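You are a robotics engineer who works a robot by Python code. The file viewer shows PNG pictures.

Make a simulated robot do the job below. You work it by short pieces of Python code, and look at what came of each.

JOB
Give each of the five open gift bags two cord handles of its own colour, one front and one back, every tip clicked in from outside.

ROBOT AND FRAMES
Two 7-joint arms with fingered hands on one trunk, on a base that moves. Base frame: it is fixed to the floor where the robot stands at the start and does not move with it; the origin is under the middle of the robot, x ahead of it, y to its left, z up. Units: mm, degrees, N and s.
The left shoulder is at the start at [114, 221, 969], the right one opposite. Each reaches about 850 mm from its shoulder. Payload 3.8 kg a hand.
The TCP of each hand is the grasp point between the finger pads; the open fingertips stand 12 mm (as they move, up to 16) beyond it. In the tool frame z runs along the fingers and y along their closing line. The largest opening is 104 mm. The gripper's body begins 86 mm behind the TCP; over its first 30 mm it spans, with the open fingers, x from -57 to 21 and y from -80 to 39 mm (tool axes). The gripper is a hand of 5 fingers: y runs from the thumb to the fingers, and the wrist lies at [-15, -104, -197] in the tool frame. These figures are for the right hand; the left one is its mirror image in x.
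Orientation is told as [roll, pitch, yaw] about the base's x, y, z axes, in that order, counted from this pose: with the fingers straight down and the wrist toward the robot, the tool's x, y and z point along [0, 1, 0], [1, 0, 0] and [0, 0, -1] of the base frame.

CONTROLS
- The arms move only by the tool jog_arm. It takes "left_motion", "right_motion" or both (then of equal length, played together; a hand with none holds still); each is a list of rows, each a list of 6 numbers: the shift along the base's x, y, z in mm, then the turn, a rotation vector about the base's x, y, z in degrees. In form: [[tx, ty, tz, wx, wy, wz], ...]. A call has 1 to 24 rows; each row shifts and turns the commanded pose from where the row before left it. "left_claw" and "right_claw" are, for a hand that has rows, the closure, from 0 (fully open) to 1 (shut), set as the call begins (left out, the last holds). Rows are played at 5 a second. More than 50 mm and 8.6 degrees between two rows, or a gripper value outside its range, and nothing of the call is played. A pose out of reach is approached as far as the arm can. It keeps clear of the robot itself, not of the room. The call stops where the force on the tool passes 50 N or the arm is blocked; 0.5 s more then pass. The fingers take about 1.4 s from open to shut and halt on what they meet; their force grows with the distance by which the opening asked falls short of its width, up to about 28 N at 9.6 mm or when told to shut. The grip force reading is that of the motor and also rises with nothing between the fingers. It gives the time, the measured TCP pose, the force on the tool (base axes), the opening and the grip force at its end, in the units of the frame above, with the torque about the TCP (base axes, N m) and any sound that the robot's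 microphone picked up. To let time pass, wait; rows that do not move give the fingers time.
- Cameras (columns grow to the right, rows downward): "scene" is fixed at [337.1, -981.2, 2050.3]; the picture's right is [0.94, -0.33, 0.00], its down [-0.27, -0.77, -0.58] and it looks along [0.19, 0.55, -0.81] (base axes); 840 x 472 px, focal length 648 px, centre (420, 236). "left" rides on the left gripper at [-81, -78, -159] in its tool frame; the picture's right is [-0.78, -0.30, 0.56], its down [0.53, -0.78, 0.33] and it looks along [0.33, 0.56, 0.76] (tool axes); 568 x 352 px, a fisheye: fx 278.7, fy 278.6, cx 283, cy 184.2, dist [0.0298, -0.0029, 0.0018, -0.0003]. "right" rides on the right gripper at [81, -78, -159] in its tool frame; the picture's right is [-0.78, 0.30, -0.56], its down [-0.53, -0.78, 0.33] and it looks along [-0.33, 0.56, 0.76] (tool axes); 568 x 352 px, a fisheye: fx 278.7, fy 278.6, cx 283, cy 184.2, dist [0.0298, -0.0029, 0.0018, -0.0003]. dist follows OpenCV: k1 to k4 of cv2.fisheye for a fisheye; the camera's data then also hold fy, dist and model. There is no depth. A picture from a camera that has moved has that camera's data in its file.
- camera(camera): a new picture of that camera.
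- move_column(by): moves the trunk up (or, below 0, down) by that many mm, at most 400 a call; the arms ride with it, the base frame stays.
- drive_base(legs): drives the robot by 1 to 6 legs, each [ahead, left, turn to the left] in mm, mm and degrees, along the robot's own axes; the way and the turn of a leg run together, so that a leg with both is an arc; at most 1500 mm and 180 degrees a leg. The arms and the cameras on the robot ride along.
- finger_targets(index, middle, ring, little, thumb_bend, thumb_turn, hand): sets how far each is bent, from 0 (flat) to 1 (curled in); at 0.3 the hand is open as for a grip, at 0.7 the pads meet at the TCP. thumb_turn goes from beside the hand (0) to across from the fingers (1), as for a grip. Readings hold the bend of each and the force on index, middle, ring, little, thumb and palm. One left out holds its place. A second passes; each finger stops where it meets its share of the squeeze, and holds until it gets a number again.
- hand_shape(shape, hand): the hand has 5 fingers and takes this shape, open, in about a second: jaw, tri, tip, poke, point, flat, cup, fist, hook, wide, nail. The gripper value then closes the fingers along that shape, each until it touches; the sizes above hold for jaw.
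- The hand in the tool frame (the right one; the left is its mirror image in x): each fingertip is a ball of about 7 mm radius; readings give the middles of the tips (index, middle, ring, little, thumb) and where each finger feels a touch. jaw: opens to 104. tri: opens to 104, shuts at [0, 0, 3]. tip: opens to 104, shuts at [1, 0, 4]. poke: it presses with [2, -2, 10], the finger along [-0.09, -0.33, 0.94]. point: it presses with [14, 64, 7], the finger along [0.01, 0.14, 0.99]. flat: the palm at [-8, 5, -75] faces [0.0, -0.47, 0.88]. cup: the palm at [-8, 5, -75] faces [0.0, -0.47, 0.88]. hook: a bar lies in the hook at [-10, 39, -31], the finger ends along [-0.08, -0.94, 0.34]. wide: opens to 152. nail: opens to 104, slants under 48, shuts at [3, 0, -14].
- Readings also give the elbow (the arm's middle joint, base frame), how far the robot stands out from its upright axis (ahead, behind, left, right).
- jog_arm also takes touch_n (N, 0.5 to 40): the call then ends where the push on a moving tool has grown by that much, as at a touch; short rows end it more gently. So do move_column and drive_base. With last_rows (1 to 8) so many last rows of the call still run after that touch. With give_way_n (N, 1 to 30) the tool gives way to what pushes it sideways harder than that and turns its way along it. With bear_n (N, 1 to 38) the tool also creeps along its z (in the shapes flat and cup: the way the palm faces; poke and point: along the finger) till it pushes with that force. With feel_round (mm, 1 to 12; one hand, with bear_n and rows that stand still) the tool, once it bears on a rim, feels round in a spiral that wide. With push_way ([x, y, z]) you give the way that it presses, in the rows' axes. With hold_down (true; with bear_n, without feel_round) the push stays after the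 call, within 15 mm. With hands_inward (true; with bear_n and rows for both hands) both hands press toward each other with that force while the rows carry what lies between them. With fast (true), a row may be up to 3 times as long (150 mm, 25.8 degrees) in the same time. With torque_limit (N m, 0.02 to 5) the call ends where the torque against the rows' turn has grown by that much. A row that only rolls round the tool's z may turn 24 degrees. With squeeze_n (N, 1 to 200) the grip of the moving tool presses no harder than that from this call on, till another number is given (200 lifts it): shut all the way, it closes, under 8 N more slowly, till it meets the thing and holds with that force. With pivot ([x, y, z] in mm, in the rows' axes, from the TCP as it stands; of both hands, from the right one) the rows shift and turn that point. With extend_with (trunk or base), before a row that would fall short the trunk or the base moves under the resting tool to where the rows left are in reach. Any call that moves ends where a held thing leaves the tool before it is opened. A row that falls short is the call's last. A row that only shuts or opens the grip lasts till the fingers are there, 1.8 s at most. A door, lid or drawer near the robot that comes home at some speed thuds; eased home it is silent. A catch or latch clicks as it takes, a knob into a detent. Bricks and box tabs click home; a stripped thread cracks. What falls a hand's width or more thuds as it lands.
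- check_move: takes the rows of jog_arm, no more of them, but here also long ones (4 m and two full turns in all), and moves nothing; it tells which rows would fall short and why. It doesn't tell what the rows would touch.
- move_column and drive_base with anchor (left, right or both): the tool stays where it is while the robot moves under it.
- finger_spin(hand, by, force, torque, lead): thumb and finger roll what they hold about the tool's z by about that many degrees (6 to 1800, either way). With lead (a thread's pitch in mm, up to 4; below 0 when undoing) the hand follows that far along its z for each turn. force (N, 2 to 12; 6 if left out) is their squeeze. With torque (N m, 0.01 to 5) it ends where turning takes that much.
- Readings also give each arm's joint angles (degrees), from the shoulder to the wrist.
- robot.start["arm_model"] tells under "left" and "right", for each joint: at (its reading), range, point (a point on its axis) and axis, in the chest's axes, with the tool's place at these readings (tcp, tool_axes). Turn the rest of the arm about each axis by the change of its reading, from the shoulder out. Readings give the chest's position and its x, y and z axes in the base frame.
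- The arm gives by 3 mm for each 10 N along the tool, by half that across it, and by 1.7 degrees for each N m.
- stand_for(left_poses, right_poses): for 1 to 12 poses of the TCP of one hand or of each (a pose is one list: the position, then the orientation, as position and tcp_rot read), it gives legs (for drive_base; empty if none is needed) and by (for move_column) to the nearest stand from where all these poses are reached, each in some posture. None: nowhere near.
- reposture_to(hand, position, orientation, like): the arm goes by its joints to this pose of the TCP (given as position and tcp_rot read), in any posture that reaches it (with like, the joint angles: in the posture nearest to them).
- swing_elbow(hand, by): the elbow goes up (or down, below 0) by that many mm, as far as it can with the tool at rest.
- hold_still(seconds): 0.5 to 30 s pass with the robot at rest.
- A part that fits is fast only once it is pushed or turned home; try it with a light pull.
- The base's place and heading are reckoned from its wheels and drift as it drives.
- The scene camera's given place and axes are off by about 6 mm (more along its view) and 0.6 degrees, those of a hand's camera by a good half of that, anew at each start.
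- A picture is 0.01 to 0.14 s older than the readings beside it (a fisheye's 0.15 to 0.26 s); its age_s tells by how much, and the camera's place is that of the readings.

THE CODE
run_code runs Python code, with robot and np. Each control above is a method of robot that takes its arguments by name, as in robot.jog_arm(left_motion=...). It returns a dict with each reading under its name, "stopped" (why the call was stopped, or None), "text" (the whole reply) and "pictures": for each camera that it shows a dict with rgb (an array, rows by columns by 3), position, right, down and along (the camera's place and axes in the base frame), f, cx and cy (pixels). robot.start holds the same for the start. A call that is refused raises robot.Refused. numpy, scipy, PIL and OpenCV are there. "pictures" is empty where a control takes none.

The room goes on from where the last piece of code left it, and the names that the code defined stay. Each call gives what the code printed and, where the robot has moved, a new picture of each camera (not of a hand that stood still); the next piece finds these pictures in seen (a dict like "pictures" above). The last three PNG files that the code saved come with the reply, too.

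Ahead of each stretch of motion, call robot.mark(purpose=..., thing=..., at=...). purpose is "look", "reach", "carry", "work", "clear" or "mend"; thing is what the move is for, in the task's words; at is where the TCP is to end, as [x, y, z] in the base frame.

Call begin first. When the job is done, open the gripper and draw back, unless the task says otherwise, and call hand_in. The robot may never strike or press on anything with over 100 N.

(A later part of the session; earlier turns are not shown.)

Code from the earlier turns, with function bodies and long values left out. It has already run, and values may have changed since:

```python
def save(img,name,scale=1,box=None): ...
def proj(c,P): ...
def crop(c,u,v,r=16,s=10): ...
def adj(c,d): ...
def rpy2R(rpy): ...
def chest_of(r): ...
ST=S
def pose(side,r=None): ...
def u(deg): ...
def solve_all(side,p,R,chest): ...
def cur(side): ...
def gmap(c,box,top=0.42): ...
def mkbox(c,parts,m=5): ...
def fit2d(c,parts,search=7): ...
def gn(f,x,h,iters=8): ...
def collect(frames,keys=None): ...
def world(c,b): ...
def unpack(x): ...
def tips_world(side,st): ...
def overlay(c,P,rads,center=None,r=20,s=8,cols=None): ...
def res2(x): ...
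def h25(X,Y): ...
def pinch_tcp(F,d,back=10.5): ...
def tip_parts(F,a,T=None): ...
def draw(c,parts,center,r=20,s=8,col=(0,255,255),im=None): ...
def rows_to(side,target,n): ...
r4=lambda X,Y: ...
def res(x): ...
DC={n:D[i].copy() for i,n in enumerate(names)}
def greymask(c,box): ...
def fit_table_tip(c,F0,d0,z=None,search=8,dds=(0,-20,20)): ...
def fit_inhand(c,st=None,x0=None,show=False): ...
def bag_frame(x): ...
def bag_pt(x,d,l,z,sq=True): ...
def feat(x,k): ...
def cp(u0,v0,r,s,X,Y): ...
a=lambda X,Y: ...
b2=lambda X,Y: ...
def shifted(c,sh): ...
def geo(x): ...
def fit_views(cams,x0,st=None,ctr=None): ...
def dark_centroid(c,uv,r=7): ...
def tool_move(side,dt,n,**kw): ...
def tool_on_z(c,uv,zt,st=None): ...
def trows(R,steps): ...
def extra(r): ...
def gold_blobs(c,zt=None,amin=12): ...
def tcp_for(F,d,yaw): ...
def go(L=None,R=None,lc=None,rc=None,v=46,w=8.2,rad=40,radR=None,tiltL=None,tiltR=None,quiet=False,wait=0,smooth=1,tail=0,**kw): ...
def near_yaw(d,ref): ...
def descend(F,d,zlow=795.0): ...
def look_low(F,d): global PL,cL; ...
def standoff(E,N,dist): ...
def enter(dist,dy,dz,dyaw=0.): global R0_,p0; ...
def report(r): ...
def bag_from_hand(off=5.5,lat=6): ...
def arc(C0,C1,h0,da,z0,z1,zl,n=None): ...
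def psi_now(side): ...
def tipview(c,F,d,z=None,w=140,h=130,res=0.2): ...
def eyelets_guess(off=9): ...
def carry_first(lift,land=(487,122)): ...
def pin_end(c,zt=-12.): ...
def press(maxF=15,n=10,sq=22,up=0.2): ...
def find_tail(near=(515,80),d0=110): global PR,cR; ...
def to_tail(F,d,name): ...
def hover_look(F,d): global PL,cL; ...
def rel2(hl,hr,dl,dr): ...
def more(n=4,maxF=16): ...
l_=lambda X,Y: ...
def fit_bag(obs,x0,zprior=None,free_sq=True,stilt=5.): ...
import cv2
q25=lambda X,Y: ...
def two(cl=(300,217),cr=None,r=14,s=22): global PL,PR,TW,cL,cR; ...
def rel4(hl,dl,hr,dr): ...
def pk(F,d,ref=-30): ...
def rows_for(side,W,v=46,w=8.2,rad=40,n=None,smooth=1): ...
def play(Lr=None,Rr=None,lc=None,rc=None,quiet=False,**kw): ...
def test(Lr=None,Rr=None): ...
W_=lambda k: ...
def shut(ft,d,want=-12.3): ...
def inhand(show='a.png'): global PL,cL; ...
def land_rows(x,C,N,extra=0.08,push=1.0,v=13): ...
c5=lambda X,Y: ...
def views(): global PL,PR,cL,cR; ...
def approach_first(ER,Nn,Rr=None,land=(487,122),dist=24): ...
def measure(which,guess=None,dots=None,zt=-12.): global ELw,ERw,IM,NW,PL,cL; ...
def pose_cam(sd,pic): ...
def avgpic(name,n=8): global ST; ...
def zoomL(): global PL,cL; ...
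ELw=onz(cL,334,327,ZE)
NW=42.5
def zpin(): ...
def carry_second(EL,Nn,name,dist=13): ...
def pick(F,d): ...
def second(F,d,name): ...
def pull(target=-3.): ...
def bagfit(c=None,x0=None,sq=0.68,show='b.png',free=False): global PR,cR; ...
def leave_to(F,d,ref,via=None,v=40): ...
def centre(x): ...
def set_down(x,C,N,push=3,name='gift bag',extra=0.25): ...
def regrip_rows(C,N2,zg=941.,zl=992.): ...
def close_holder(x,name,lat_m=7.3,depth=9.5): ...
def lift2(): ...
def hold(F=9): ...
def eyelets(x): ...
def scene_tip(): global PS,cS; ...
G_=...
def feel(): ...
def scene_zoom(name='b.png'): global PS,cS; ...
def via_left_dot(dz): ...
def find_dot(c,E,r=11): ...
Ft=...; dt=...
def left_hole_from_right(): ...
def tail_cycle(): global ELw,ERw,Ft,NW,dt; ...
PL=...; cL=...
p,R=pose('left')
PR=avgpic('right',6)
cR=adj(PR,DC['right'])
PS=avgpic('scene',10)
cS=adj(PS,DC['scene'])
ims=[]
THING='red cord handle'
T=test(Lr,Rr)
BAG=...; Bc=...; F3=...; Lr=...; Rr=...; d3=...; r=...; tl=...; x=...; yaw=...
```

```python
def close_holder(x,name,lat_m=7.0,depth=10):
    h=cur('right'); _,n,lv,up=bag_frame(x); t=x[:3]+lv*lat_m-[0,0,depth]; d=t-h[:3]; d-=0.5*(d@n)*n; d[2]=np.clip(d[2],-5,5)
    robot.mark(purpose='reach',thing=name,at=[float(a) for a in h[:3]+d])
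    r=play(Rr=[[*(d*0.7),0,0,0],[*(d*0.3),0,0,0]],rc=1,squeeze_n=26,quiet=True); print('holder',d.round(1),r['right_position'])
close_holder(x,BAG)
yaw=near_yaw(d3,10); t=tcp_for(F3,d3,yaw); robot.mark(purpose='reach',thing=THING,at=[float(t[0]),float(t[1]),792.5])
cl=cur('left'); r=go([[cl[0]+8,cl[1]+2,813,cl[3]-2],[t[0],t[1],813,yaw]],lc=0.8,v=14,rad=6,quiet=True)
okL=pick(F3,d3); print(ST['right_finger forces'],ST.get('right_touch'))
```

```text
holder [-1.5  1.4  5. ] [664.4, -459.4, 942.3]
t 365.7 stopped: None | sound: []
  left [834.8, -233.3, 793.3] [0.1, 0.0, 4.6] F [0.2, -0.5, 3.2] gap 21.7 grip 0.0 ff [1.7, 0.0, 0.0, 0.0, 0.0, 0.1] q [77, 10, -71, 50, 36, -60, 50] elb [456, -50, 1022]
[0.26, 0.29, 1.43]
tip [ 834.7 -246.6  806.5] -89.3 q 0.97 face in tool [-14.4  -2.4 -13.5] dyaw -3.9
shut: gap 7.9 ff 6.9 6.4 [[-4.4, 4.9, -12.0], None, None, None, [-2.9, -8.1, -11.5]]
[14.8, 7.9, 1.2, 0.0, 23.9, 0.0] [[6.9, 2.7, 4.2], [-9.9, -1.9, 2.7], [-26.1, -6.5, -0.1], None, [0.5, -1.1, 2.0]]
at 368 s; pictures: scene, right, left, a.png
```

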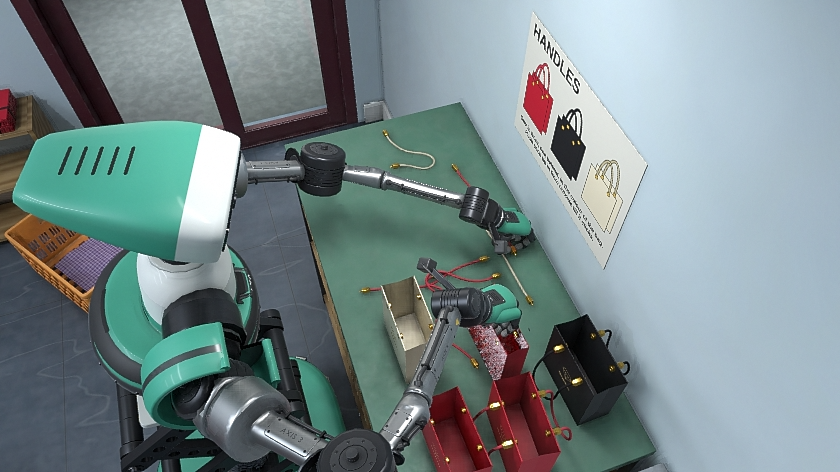

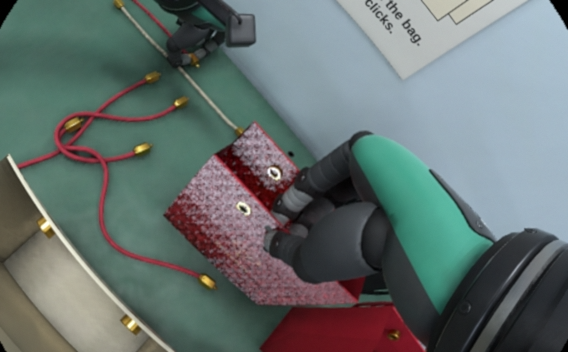

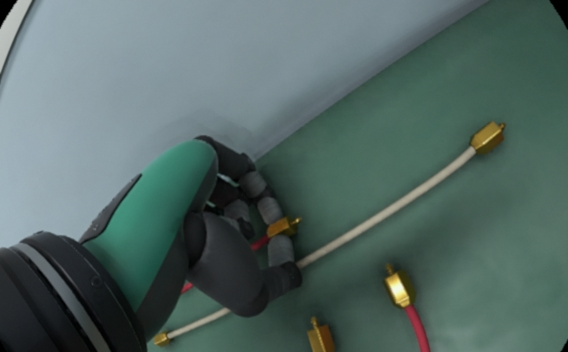

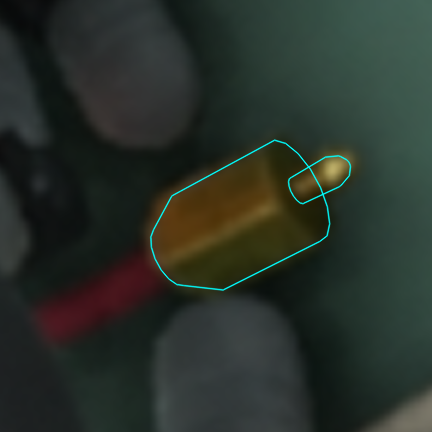

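```python
robot.mark(purpose='carry',thing='red cord handle and red gift bag',at=[487.,122.,1050.])
if lift2():
    cl=cur('left'); cr=cur('right')
    Lr=rows_for('left',[[cl[0]-6,cl[1]+12,890,cl[3]],[765,-40,1118,-12],[497,125,1118,-32],[487,122,1050,-35]],rad=[50,55,45],smooth=4)
    hs=np.array([524,-135,0])-34.75*u(43)+7*u(133)+16*u(43)
    Rr=W_(3)+rows_for('right',[[cr[0],cr[1]+3,978,cr[3]],[655,-225,980,25],[hs[0],hs[1],972,54.5]],rad=[18,80],v=32,smooth=2)
    T=test(Lr,Rr); print(T,len(Lr),len(Rr))
    if 'every row' in T[1]: r=play(Lr,Rr); x=bagfit(); pe=inhand()
```

```text
lift 7.1 4.8 4.8 None
(21, 'every row is in reach') 21 19
t 374.2 stopped: None | sound: []
  left [489.6, 122.7, 1051.0] [0.2, 0.4, -34.9] F [0.6, -0.7, 0.5] gap 7.0 grip 4.6 ff [4.8, 0.0, 0.1, 0.0, 4.8, 0.0] q [80, 115, -55, 118, 123, -69, -30] elb [92, 202, 1177]
  right [507.3, -141.4, 971.3] [-0.3, 0.4, 54.6] F [0.7, -0.4, -0.8] gap 0.1 grip 25.7 ff [13.2, 8.2, 2.1, 0.0, 23.6, 0.1] q [128, 12, -106, 112, 83, -45, 53] elb [440, -549, 1261]
bag: off 15.4 tilt 5.1 roll -0.3 lat 8.0 depth 10.5 n 2.4 score 1.81 mid-rim [ 510.5 -148.6  982. ] N 39.3
pin end [-21.2  -3.4 -12. ]
at 375 s; pictures: scene, right, left, b.png, a.png
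```

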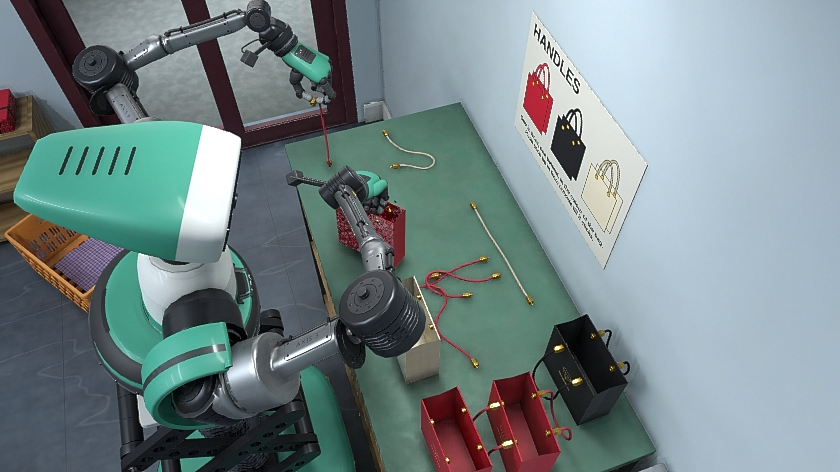

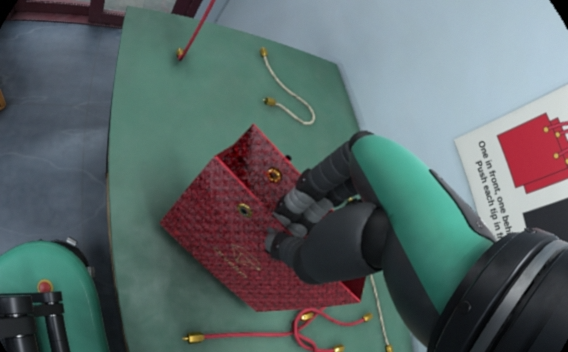

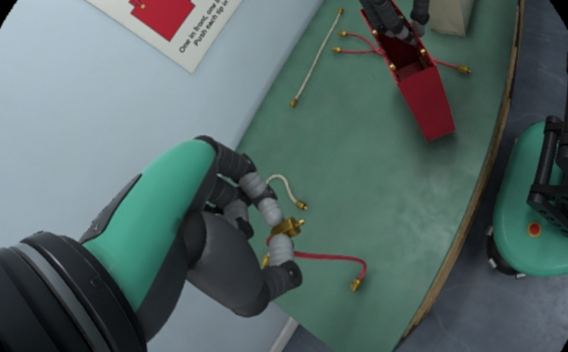

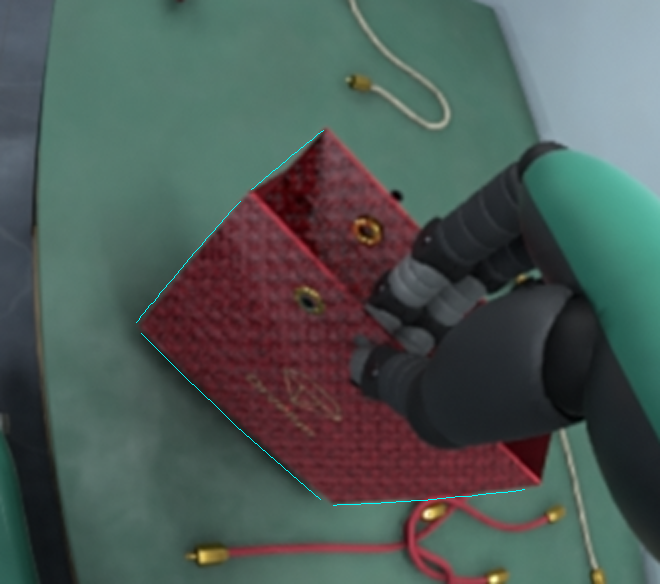

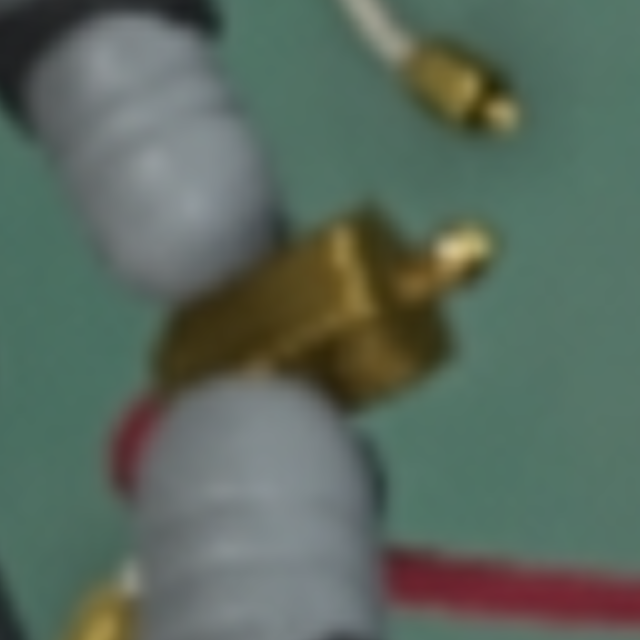

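```python
def station(x,C=(524,-135),N=43,land=(487,122)):
    global G_
    set_down(x,C,N,name=BAG,extra=0.6); hold(); x=bagfit(show=None)
    if abs(x[4])>3.5: print('not flat'); return None
    G_=eyelets(x); print(np.round(G_[0],1),np.round(G_[1],1))
    if not approach_first(G_[0],G_[2],dist=15,land=land): return None
    off=measure('R',G_,zt=zpin()); scene_tip(); return off
off=station(x,N=41)
```

```text
grip in bag [  2.4   8.  -10.5] wlb path [ 509.2 -135.6  958.3   56.4] [ 494.3 -150.1  939.5   56.4]
down [492.5, -150.2, 941.7] [-0.1, 0.1, 5.8]
hold [492.7, -150.3, 941.4] [0.7, -1.0, 8.0]
bag: off 15.0 tilt 0.1 roll 0.8 lat 7.9 depth 11.6 n 2.7 score 1.71 mid-rim [ 497.3 -157.7  952.1] N 41.3
[ 570.5 -135.6  935.2] [524.3 -83.  935.2]
t 380.1 stopped: None | sound: []
  left [596.8, -111.4, 923.3] [0.1, -0.1, -48.6] F [-0.3, 0.7, -0.3] gap 7.0 grip 5.2 ff [4.7, 0.1, 0.0, 0.0, 4.7, 0.1] q [72, 71, -62, 120, 85, -59, -2] elb [294, 194, 1091]
[[-1.7, 4.0, -9.6], None, None, None, [-3.5, -7.7, -9.7]]
dots q 0.15 0.37 spacing 67.7 N 41.5 [ 571.6 -133.2  935.2] [526.7 -82.5 935.2]
pin end [-20.2  -1.8  -9.3] hole [-32.1  -0.1 -12.9] offset [-11.9   1.6  -3.6]
tip in tool [-13.5  -1.8  -9.7   5.4 -11. ] 17.0 pin end [-19.9  -1.2  -8.4] touch z -9.349999999999998
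at 380 s; pictures: scene, right, left, a.png
```

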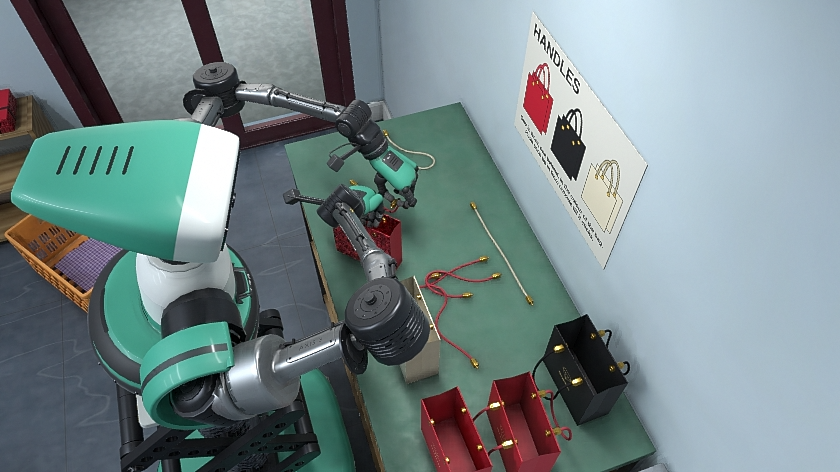

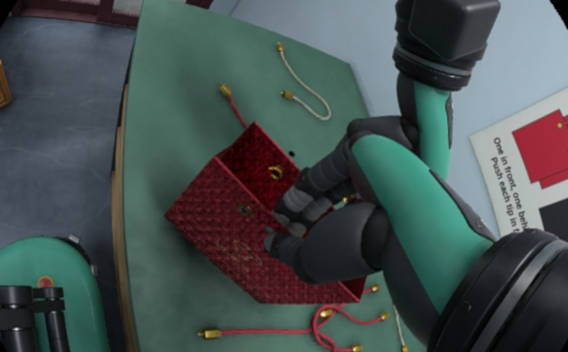

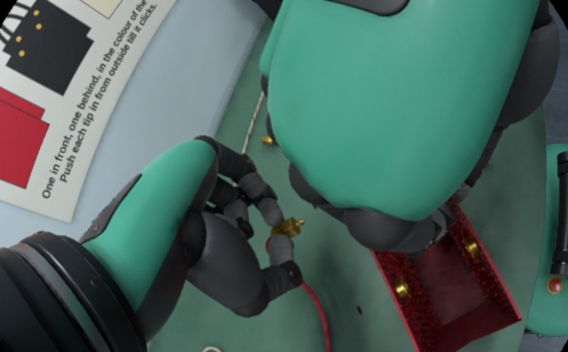

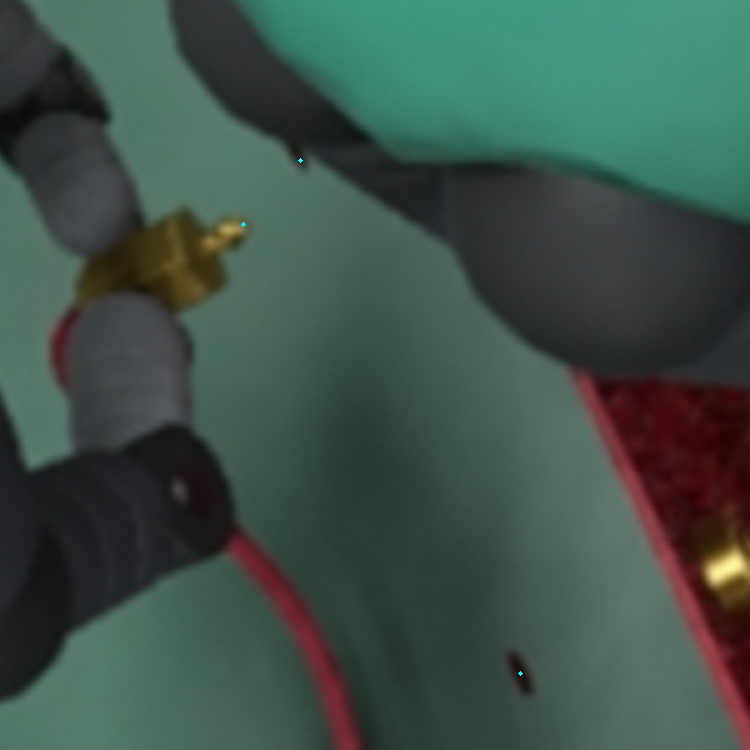

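```python
def insert_R(off):
    global ERw,Ft,dt
    p,R=pose('left'); v=ERw-ELw; fix=(ELw+v/np.linalg.norm(v)*69.9-ERw)@R; o=off+fix+[0,0,0.4]; print('aim',o.round(1))
    robot.mark(purpose='work',thing=THING,at=[float(a) for a in p+R@(o+[-6,0,0])])
    r=enter(-o[0],o[1],o[2])
    if not r.get('heard'): r=feel()
    if not r.get('heard'): print('no snap'); return False
    f=pull(-3.5); Ft,dt=find_tail(near=(520,80)); return True
okR=insert_R(off)
```

```text
aim [-11.9   3.8  -3.1]
moved [-14.9   4.6  -2.5] F [ 0.6 -0.4  1.2] gap 6.8 ff 4.5 6.0 tips [-4.4, 8.7, -13.2] [-3.2, -13.3, -14.9] H [492.5, -150.1, 941.3] [-0.4, -0.1, 9.7] heard None | stopped in row 9 (left
moved [-34.    8.6  -4.5] F [6.8 0.6 0.7] gap 3.4 ff 23.3 22.0 tips [-3.6, 8.9, -13.0] [-2.4, -11.8, -14.9] H [490.0, -150.6, 940.3] [-6.3, -3.0, 8.6] heard snap | stopped in row 3 (left
5.9 the left tool went since the first touch: [-9.2, -12.6, -1.4]
moved [-26.6   9.1  -2.5] F [-1.3 -1.6  0.4] gap 3.7 ff 21.9 23.7 tips [-3.3, 8.1, -13.2] [-3.1, -11.9, -15.4] H [493.1, -150.4, 940.8] [0.4, 0.4, 9.0] heard None | 
tail [542.1  81.3 806. ] 109.7 0.97
at 390 s; pictures: scene, left
```

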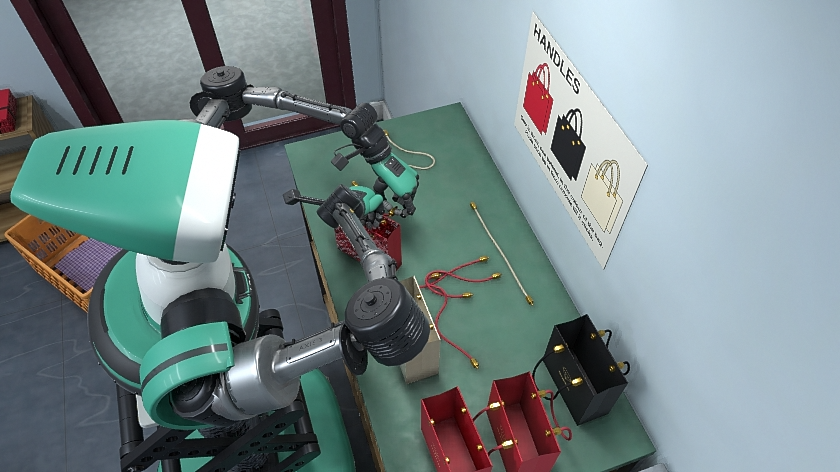

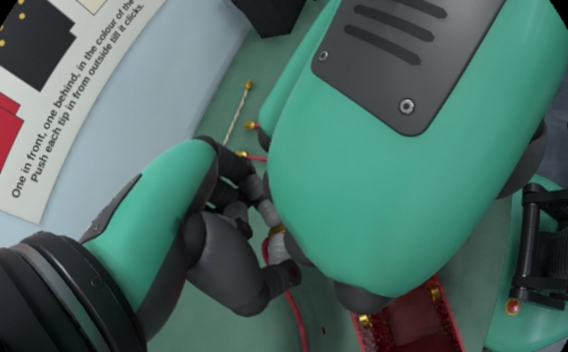

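```python
def tail_cycle():
    global Ft,dt,ERw,ELw,NW
    Lr=leave_to(Ft,dt,-150,v=46); T=test(Lr)
    if 'every row' not in T[1]: print(T); return None
    t=tcp_for(Ft,dt,near_yaw(dt,-150)); robot.mark(purpose='reach',thing=THING,at=[float(t[0]),float(t[1]),792.5])
    r=play(Lr,lc=0.78)
    if r['stopped']: return None
    Ft,dt=hover_look(Ft,dt); ERw,ELw,NW=left_hole_from_right()
    return second(Ft,dt,THING)
off=tail_cycle()
```

```text
t 394.6 stopped: None | sound: []
  left [547.7, 64.6, 826.7] [-0.1, 0.1, -160.1] F [-0.5, -0.7, -0.1] gap 24.2 grip 0.0 ff [0.0, 0.1, 0.2, 0.0, 0.1, 0.0] q [71, 60, -68, 82, 101, -113, -137] elb [333, 164, 1062]
hover [540.1  79.2 806. ] 114.7 0.97
bag: off 19.8 tilt -0.4 roll 0.7 lat 7.4 depth 9.5 n 3.7 score 1.67 mid-rim [ 494.2 -159.6  950.3] N 36.5
t 396.9 stopped: None | sound: []
  left [542.0, 66.5, 792.5] [-0.1, 0.1, -155.7] F [-1.0, -0.3, 3.7] gap 22.7 grip 0.1 ff [3.0, 0.0, 0.0, 0.0, 0.0, 0.0] q [67, 60, -68, 80, 101, -108, -136] elb [329, 165, 1049]
[-0.42, -0.18, 1.44]
tip [539.5  76.8 805.7] 113.1 q 0.98 face in tool [-10.8  -1.7 -13.4] dyaw -1.2
shut: gap 9.6 ff 4.7 3.9 [[-3.9, 8.1, -12.1], None, None, None, [-2.5, -7.7, -13.5]]
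t 402.8 stopped: None | sound: []
  left [555.4, -70.0, 924.3] [0.3, 0.0, -53.7] F [-0.1, -0.3, 0.0] gap 7.6 grip 5.1 ff [4.5, 0.0, 0.1, 0.0, 4.7, 0.0] q [68, 84, -59, 125, 96, -56, -16] elb [237, 215, 1112]
[[-2.0, 4.1, -9.6], None, None, None, [-2.7, -6.6, -11.2]]
dot q 0.33 [528.6 -88.  935.2] guess [527.3 -87.5 935.2]
pin end [-20.   -1.8 -10.1] hole [-32.4  -0.3 -11.9] offset [-12.5   1.4  -1.8]
at 403 s; pictures: scene, left, b.png, a.png
```

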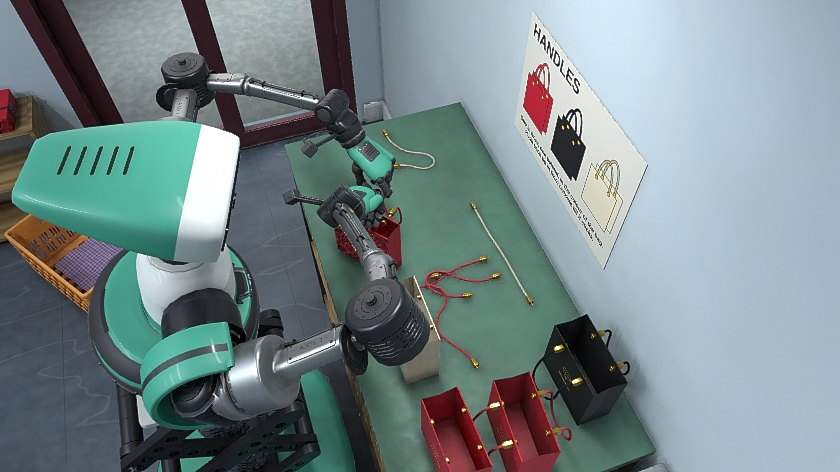

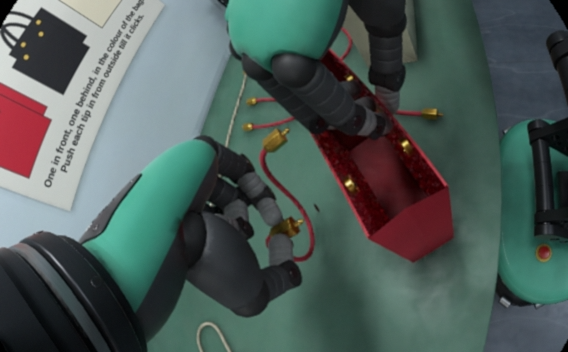

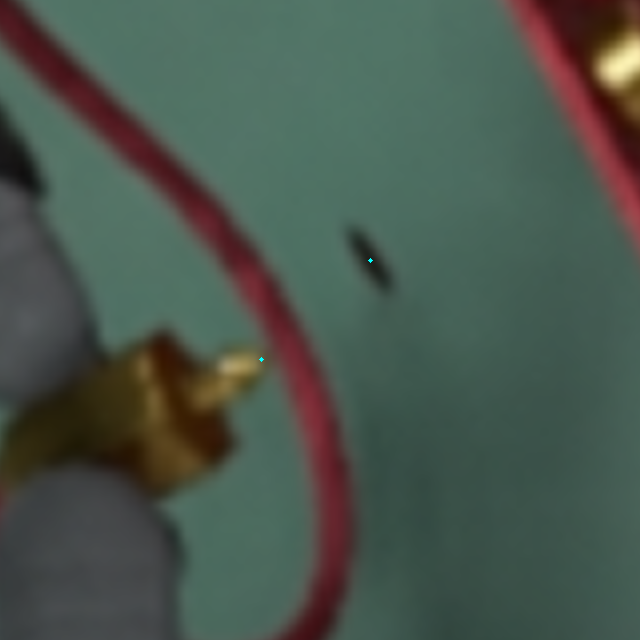

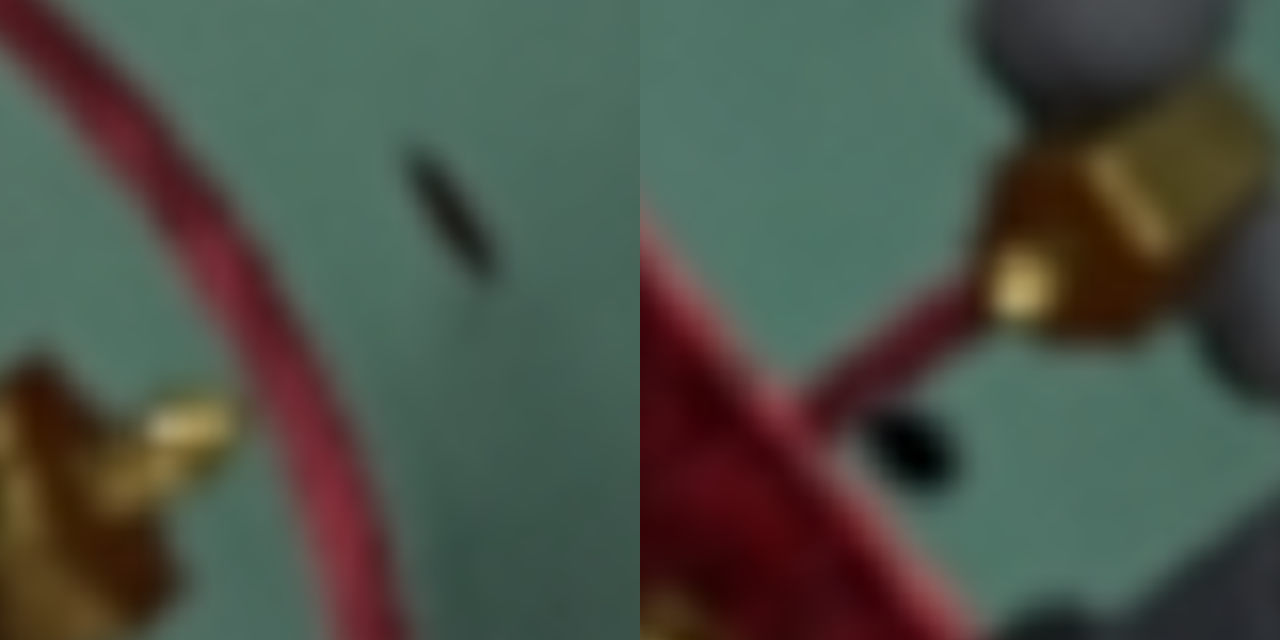

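```python
def enter_L(off,*pts):
    o2=rel4(*pts); o=0.6*off+0.4*o2; print(o.round(1))
    robot.mark(purpose='work',thing=THING,at=[float(a) for a in pose('left')[0]+pose('left')[1]@(o+[-6,0,0])])
    r=enter(-o[0],o[1],o[2]); two(); return r
r=enter_L(off,(192,432),(449,214),(1020,288),(910,449))
```

```text
two-view offset [-11.3   2.6   1.1] [[-1.1, -0.6], [-0.9, -0.1]] [[-0.8, -0.5], [-0.7, -0.1]]
[-12.    1.9  -0.7]
moved [-12.8   2.3  -2. ] F [-1.5 -0.3 -0.7] gap 7.3 ff 4.5 4.8 tips [-4.6, 9.3, -13.9] [-1.5, -13.2, -15.0] H [493.1, -150.1, 940.6] [-0.2, -0.7, 8.3] heard None | stopped in row 8 (left
at 405 s; pictures: scene, left, a.png
```

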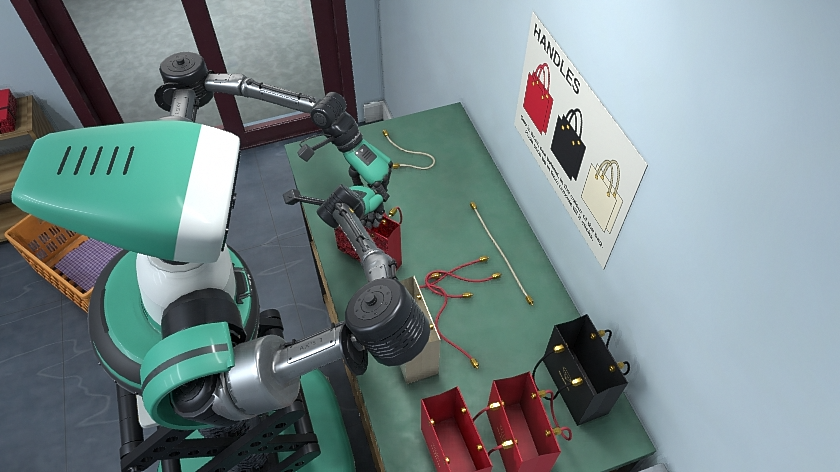

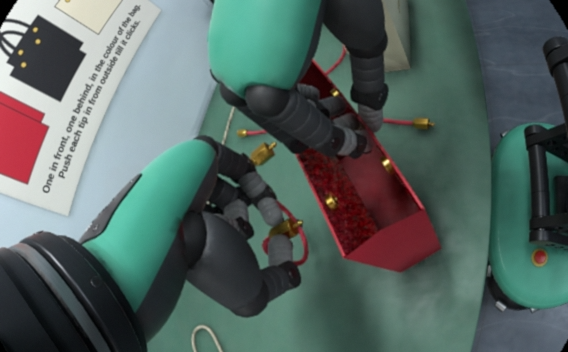

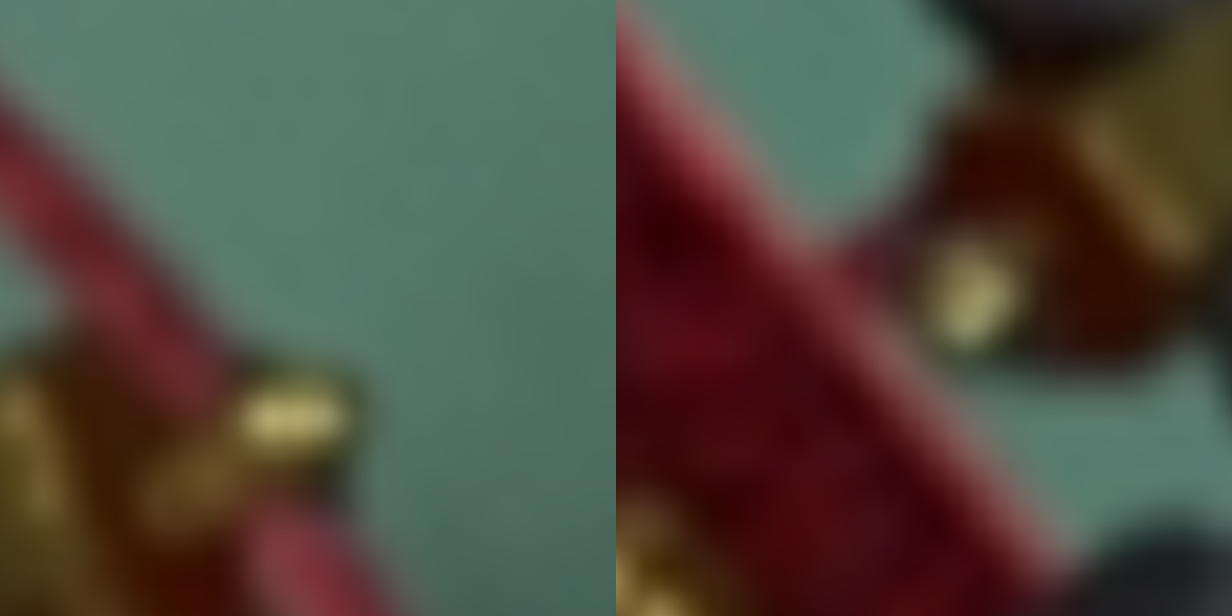

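```python
def finish_L():
    r=press(15,9)
    if not r.get('heard'): print('no snap'); return False
    return pull()<-1
def withdraw_rows(end,v=24):
    cl=cur('left'); n_=u(cl[3]+90)
    return W_(2)+rows_for('left',[[*(cl[:3]+6*n_+[0,0,22]),cl[3]],[*(cl[:3]+60*n_+[0,0,50]),cl[3]+4]]+end,v=v,rad=[15,30]+[40]*(len(end)-1))
def flip1_rows(x,yaw1=160,Cm=(503,-130)):
    cr=cur('right'); Wa=arc(centre(x),np.array([*Cm,0.])+16*u(yaw1-14),cr,yaw1-cr[3],cr[2],cr[2]+24,cr[2]+24)[:-1]
    return W_(5)+rows_for('right',Wa,rad=12,w=8),[float(a) for a in Wa[-1][:3]]
if finish_L():
    x=bagfit(show=None); Lr=withdraw_rows([[690,20,985,0]]); Rr,at=flip1_rows(x); T=test(Lr,Rr); print(T)
    if 'every row' in T[1]:
        robot.mark(purpose='work',thing=BAG,at=at); r=play(Lr,Rr,lc=0.78); x=bagfit()
        PL=avgpic('left',4); cL=adj(PL,DC['left']); F5,d5,q=fit_table_tip(cL,(695.5,-318),-9); print(F5,d5,q)
```

```text
moved [-22.7   1.2  -4.2] F [ 8.4 -1.9  0.4] gap 6.0 ff 20.8 22.6 tips [-4.6, 9.3, -13.9] [-1.5, -13.2, -15.0] H [490.2, -152.0, 941.4] [-6.4, -6.3, 9.3] heard snap | 
moved [-14.5   1.   -3.9] F [-3.4 -0.4  1.8] gap 5.4 ff 19.3 21.3 tips [-4.6, 9.3, -13.9] [-3.4, -13.3, -14.0] H [494.0, -151.5, 941.8] [0.8, 0.8, 8.1] heard None | 
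bag: off 19.3 tilt -0.0 roll 0.7 lat 7.5 depth 11.3 n 2.7 score 1.66 mid-rim [ 495.8 -158.6  952. ] N 37.0
(20, 'every row is in reach')
t 414.6 stopped: None | sound: []
  left [690.5, 18.5, 983.7] [0.0, 0.0, 0.2] F [0.1, 0.2, 0.8] gap 22.4 grip 0.0 ff [0.0, 0.0, 0.0, 0.0, 0.0, 0.0] q [79, 69, -57, 106, 66, -74, 35] elb [306, 189, 1098]
  right [510.3, -146.1, 960.1] [-0.3, 0.1, 160.1] F [-0.9, -0.8, -0.4] gap 0.1 grip 26.0 ff [13.9, 4.2, 4.4, 0.1, 22.4, 0.0] q [101, -4, -87, 66, 127, -93, -89] elb [468, -466, 1138]
bag: off 12.2 tilt 4.5 roll 0.8 lat 6.7 depth 12.0 n 3.3 score 1.79 mid-rim [ 515.2 -142.8  971.8] N 147.9
Traceback (most recent call last):
  File "code187", line 15, in <module>
    PL=avgpic('left',4); cL=adj(PL,DC['left']); F5,d5,q=fit_table_tip(cL,(695.5,-318),-9); print(F5,d5,q)
                                                        ~~~~~~~~~~~~~^^^^^^^^^^^^^^^^^^^^
  File "code34", line 31, in fit_table_tip
    F0=onz(c,*(proj(c,F0)+r[0]),z); box=mkbox(c,tip_parts(F0,u(d0)),7); G=gmap(c,box)
                          ~^^^
TypeError: 'NoneType' object is not subscriptable
at 415 s; pictures: scene, right, left, b.png
```

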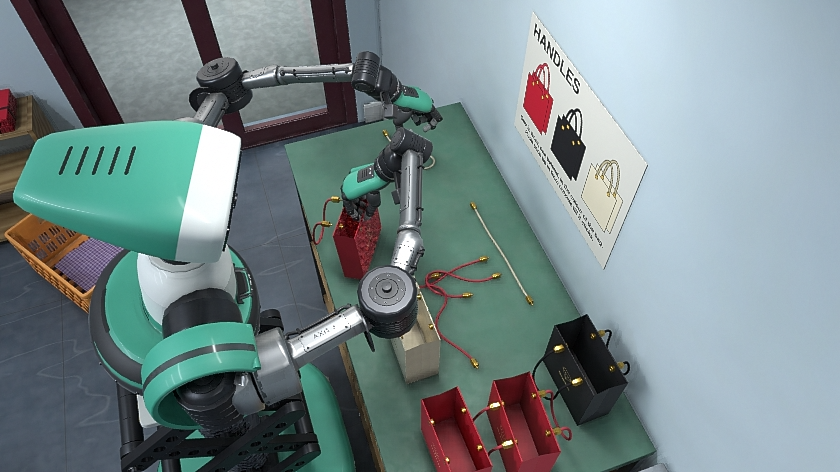

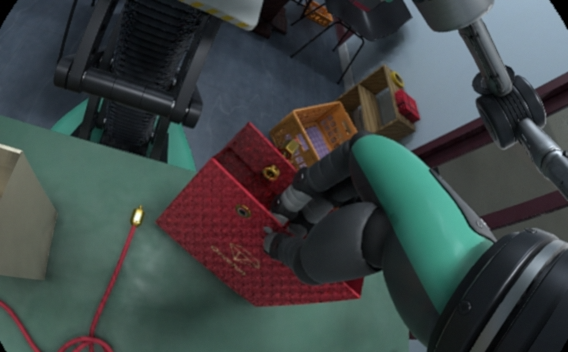

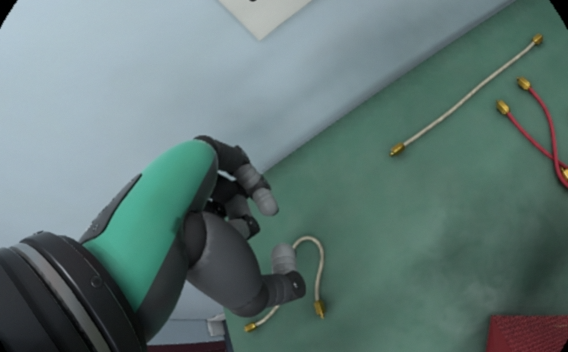

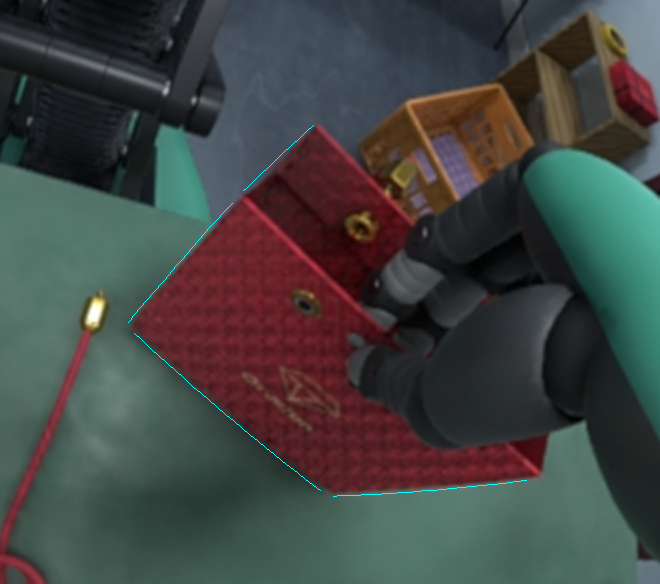

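```python
r=set_down(x,(503,-130),x[3],name=BAG,extra=0.5); x=bagfit(show=None); Cm=centre(x); Nm=x[3]; print(Cm,Nm)
PS=avgpic('scene',6); cS=adj(PS,DC['scene']); F5,d5,q=fit_table_tip(cS,(695.5,-318),-9); print(F5,d5,q)
cr=cur('right'); yaw=near_yaw(d5,80); t=tcp_for(F5,d5,yaw); h=t-5*u(d5)
Rr=W_(3)+rows_for('right',[[cr[0],cr[1],1005,cr[3]-4],[560,-400,1020,95],[560,-650,1020,30]],rad=[25,100])
Lr=W_(11)+rows_for('left',[[705,-200,950,50],[h[0],h[1],880,yaw-4],[h[0],h[1],826,yaw]],rad=[60,35],v=36)
print(len(Lr),len(Rr),test(Lr,Rr))
```

```text
grip in bag [  3.3   6.7 -12. ] wrb path [ 513.3 -141.1  956.8  160.1] [ 526.1 -152.4  938.   160.1]
down [525.9, -152.2, 941.0] [1.1, 1.1, 6.2]
bag: off 12.8 tilt 0.5 roll 0.4 lat 6.6 depth 12.6 n 2.7 score 1.77 mid-rim [ 531.1 -148.3  953. ] N 147.2
[ 501.89610852 -129.52273885    0.        ] 147.24564625066736
[ 695.76529826 -318.82747861  806.        ] -13.38201261732189 0.9328284933779705
24 21 (24, 'every row is in reach')
at 417 s; pictures: scene, right
```

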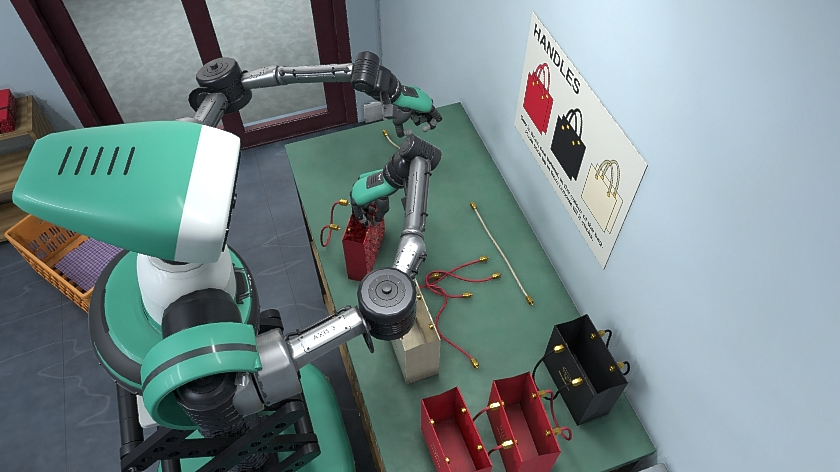

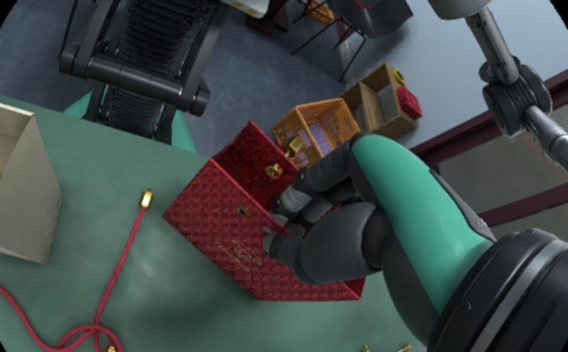

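```python
def elbows(side,p,yaw):
    r_=solve_all(side,np.array(p,float),rpy2R([0,0,yaw]),chest_of(ST))
    if r_ is None: print('no reach'); return
    Q,M,El=r_; k=np.where(M[:,0]>0)[0]
    for i in k[::max(1,len(k)//7)]: print('  m %4.0f'%M[i,0],'elbow',El[i].round(),'q',Q[i,0].round())
print(chest_of(ST)[0],ST['left_joint angles'])
for p_,y_ in(([705,-200,950],50),([h[0],h[1],826],yaw),([t[0],t[1],793],yaw)): print(np.round(p_),y_); elbows('left',p_,y_)
```

```text
[ 140.  -293.6 1135.4] [79.1, 68.6, -57.5, 105.9, 65.6, -74.4, 35.1]
[ 705 -200  950] 50
  m    0 elbow [ 388. -165.  945.] q [  52.  -17.  -17.   87.  -40. -115.   51.]
  m    4 elbow [ 460.   10. 1104.] q [  93.   22.  -79.   87.   48. -111.  105.]
  m    9 elbow [ 460.   13. 1137.] q [ 101.   23.  -89.   87.   57. -106.  109.]
  m   15 elbow [ 457.   11. 1171.] q [ 109.   22.  -99.   87.   65. -100.  112.]
  m   21 elbow [ 453.    4. 1203.] q [ 116.   21. -109.   87.   73.  -94.  115.]
  m   27 elbow [ 446.   -9. 1233.] q [ 123.   18. -118.   87.   81.  -88.  116.]
  m   21 elbow [ 437.  -26. 1261.] q [ 130.   14. -126.   87.   88.  -81.  117.]
  m   13 elbow [ 427.  -47. 1284.] q [ 135.    9. -134.   87.   96.  -75.  117.]
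  m    5 elbow [ 415.  -72. 1304.] q [ 140.    4. -142.   87.  104.  -68.  116.]
  m    2 elbow [ 382. -180.  946.] q [  51.  -20.  -14.   87.  -44. -113.   48.]
[ 679. -314.  826.] 76.61798738267811
  m    1 elbow [ 450. -143. 1043.] q [  81.   -8.  -80.   53.   40. -114.  130.]
  m    4 elbow [ 456. -141. 1061.] q [  85.   -8.  -88.   53.   51. -111.  134.]
  m    7 elbow [ 460. -142. 1080.] q [  90.   -8.  -96.   53.   61. -108.  136.]
  m   11 elbow [ 462. -145. 1099.] q [  95.   -9. -104.   53.   70. -104.  138.]
  m   13 elbow [ 462. -151. 1117.] q [  99.  -10. -113.   53.   79. -100.  139.]
  m   11 elbow [ 459. -160. 1134.] q [ 103.  -12. -121.   53.   89.  -96.  139.]
  m    8 elbow [ 455. -170. 1150.] q [ 107.  -15. -128.   53.   98.  -92.  139.]
  m    5 elbow [ 449. -183. 1163.] q [ 111.  -18. -136.   53.  107.  -88.  138.]
  m    1 elbow [ 441. -197. 1174.] q [ 114.  -22. -144.   53.  116.  -84.  137.]
[ 684. -315.  793.] 76.61798738267811
  m    1 elbow [ 394. -200.  976.] q [  59.  -22.  -36.   46.  -20. -113.  109.]
  m    1 elbow [ 410. -183.  985.] q [  63.  -18.  -49.   46.   -4. -114.  115.]
  m    1 elbow [ 424. -169.  999.] q [  68.  -14.  -61.   46.   12. -114.  121.]
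  m    3 elbow [ 437. -159. 1018.] q [  74.  -12.  -73.   46.   28. -112.  126.]
  m    7 elbow [ 446. -155. 1040.] q [  80.  -11.  -86.   46.   44. -108.  131.]
  m   11 elbow [ 453. -156. 1064.] q [  87.  -11.  -98.   46.   59. -104.  135.]
  m   11 elbow [ 456. -162. 1088.] q [  93.  -12. -111.   46.   73.  -99.  137.]
  m    8 elbow [ 454. -172. 1110.] q [  99.  -15. -123.   46.   87.  -93.  138.]
  m    4 elbow [ 449. -187. 1129.] q [ 104.  -19. -135.   46.  101.  -88.  138.]
at 417 s; pictures: none, as the robot has not moved
```

```python
robot.mark(purpose='reach',thing=THING,at=[float(t[0]),float(t[1]),792.5])
r=play(Lr,Rr,rc=0.68); F5,d5=hover_look(F5,d5)
save(cv2.resize(PL['rgb'],None,fx=2,fy=2,interpolation=cv2.INTER_CUBIC),'b.png')
```

```text
t 423.9 stopped: None | sound: []
  left [679.9, -311.9, 826.2] [0.1, -0.5, 76.5] F [-0.1, 1.1, -0.4] gap 22.4 grip 0.1 ff [0.1, 0.1, 0.0, 0.0, 0.0, 0.1] q [88, -8, -92, 53, 55, -110, 135] elb [459, -138, 1068]
  right [560.8, -649.2, 1018.1] [0.2, 0.2, 30.2] F [0.3, 0.8, 0.4] gap 33.2 grip 0.0 ff [0.1, 0.0, 0.0, 0.0, 0.0, 0.0] q [107, 97, -82, 118, 102, -68, -8] elb [175, -808, 1131]
hover [ 694.5 -320.7  806. ] -9.2 0.97
at 424 s; pictures: scene, right, left, a.png, b.png
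```

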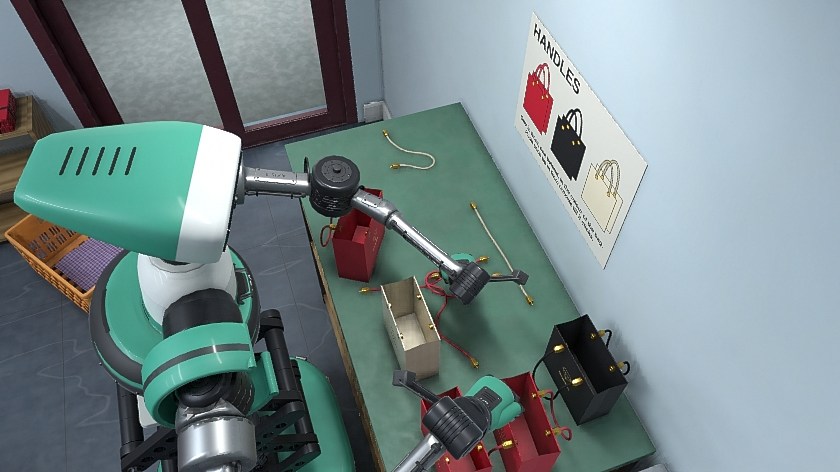

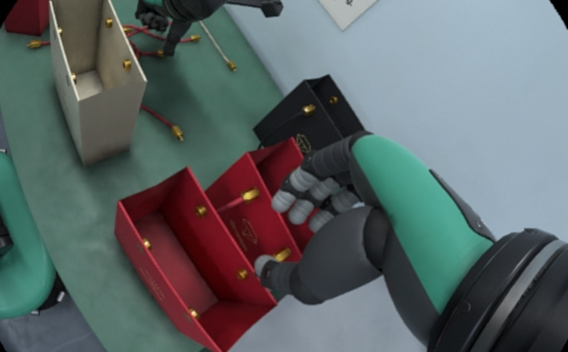

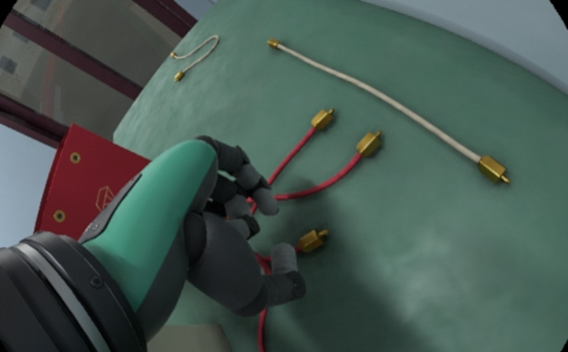

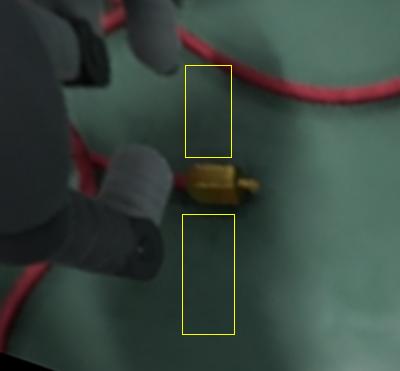

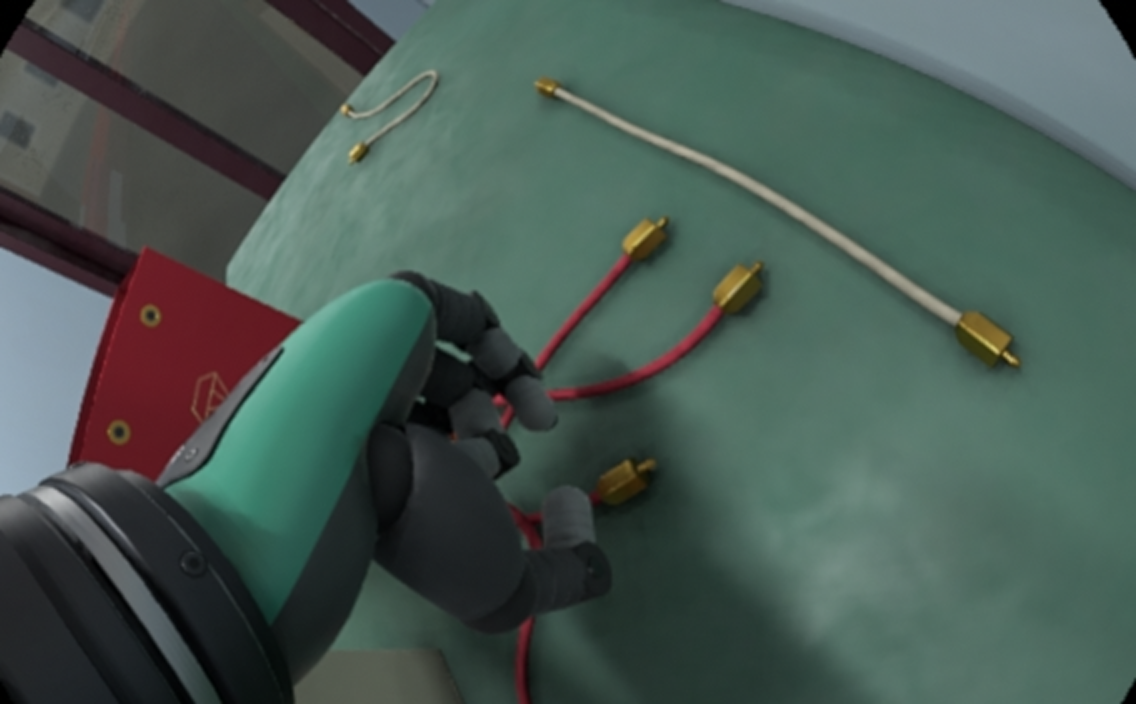

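```python
okL=pick(F5,d5)
robot.mark(purpose='carry',thing=THING,at=[487.,122.,1050.])
if okL and lift2():
    cl=cur('left'); Lr=rows_for('left',[[cl[0]+12,cl[1]+8,880,cl[3]-8],[710,-255,1125,30]],rad=[50],v=30,smooth=3); T=test(Lr); print(T)
    if 'every row' in T[1]:
        r=play(Lr); PS=avgpic('scene',4); cS=adj(PS,DC['scene']); save(crop(PS,470,240,110,4),'a.png'); print(r.get('left_touch'))
```

```text
t 426.4 stopped: None | sound: []
  left [682.2, -317.6, 792.6] [-0.4, 0.1, 81.1] F [-0.2, -0.2, 3.5] gap 23.1 grip 0.0 ff [2.6, 0.0, 0.0, 0.0, 0.7, 0.1] q [85, -12, -94, 43, 56, -107, 137] elb [450, -164, 1057]
[-0.02, 0.35, 1.39]
tip [ 692.9 -319.4  806. ] -9.8 q 0.95 face in tool [-11.2  -0.8 -13.3] dyaw -1.0
shut: gap 9.7 ff 5.1 3.3 [[-4.1, 8.2, -12.1], None, None, None, [-3.4, -8.1, -13.3]]
lift 7.8 3.7 3.8 None
(15, 'every row is in reach')
t 432.2 stopped: None | sound: []
  left [710.3, -254.8, 1123.2] [-0.1, -0.5, 30.1] F [0.2, 0.7, 0.3] gap 7.3 grip 5.0 ff [3.6, 0.1, 0.0, 0.0, 3.9, 0.0] q [121, 16, -86, 77, 70, -103, 85] elb [448, -23, 1233]
[[-4.0, 5.4, -11.7], None, None, None, [-3.0, -7.5, -12.7]]
at 433 s; pictures: scene, left, a.png
```

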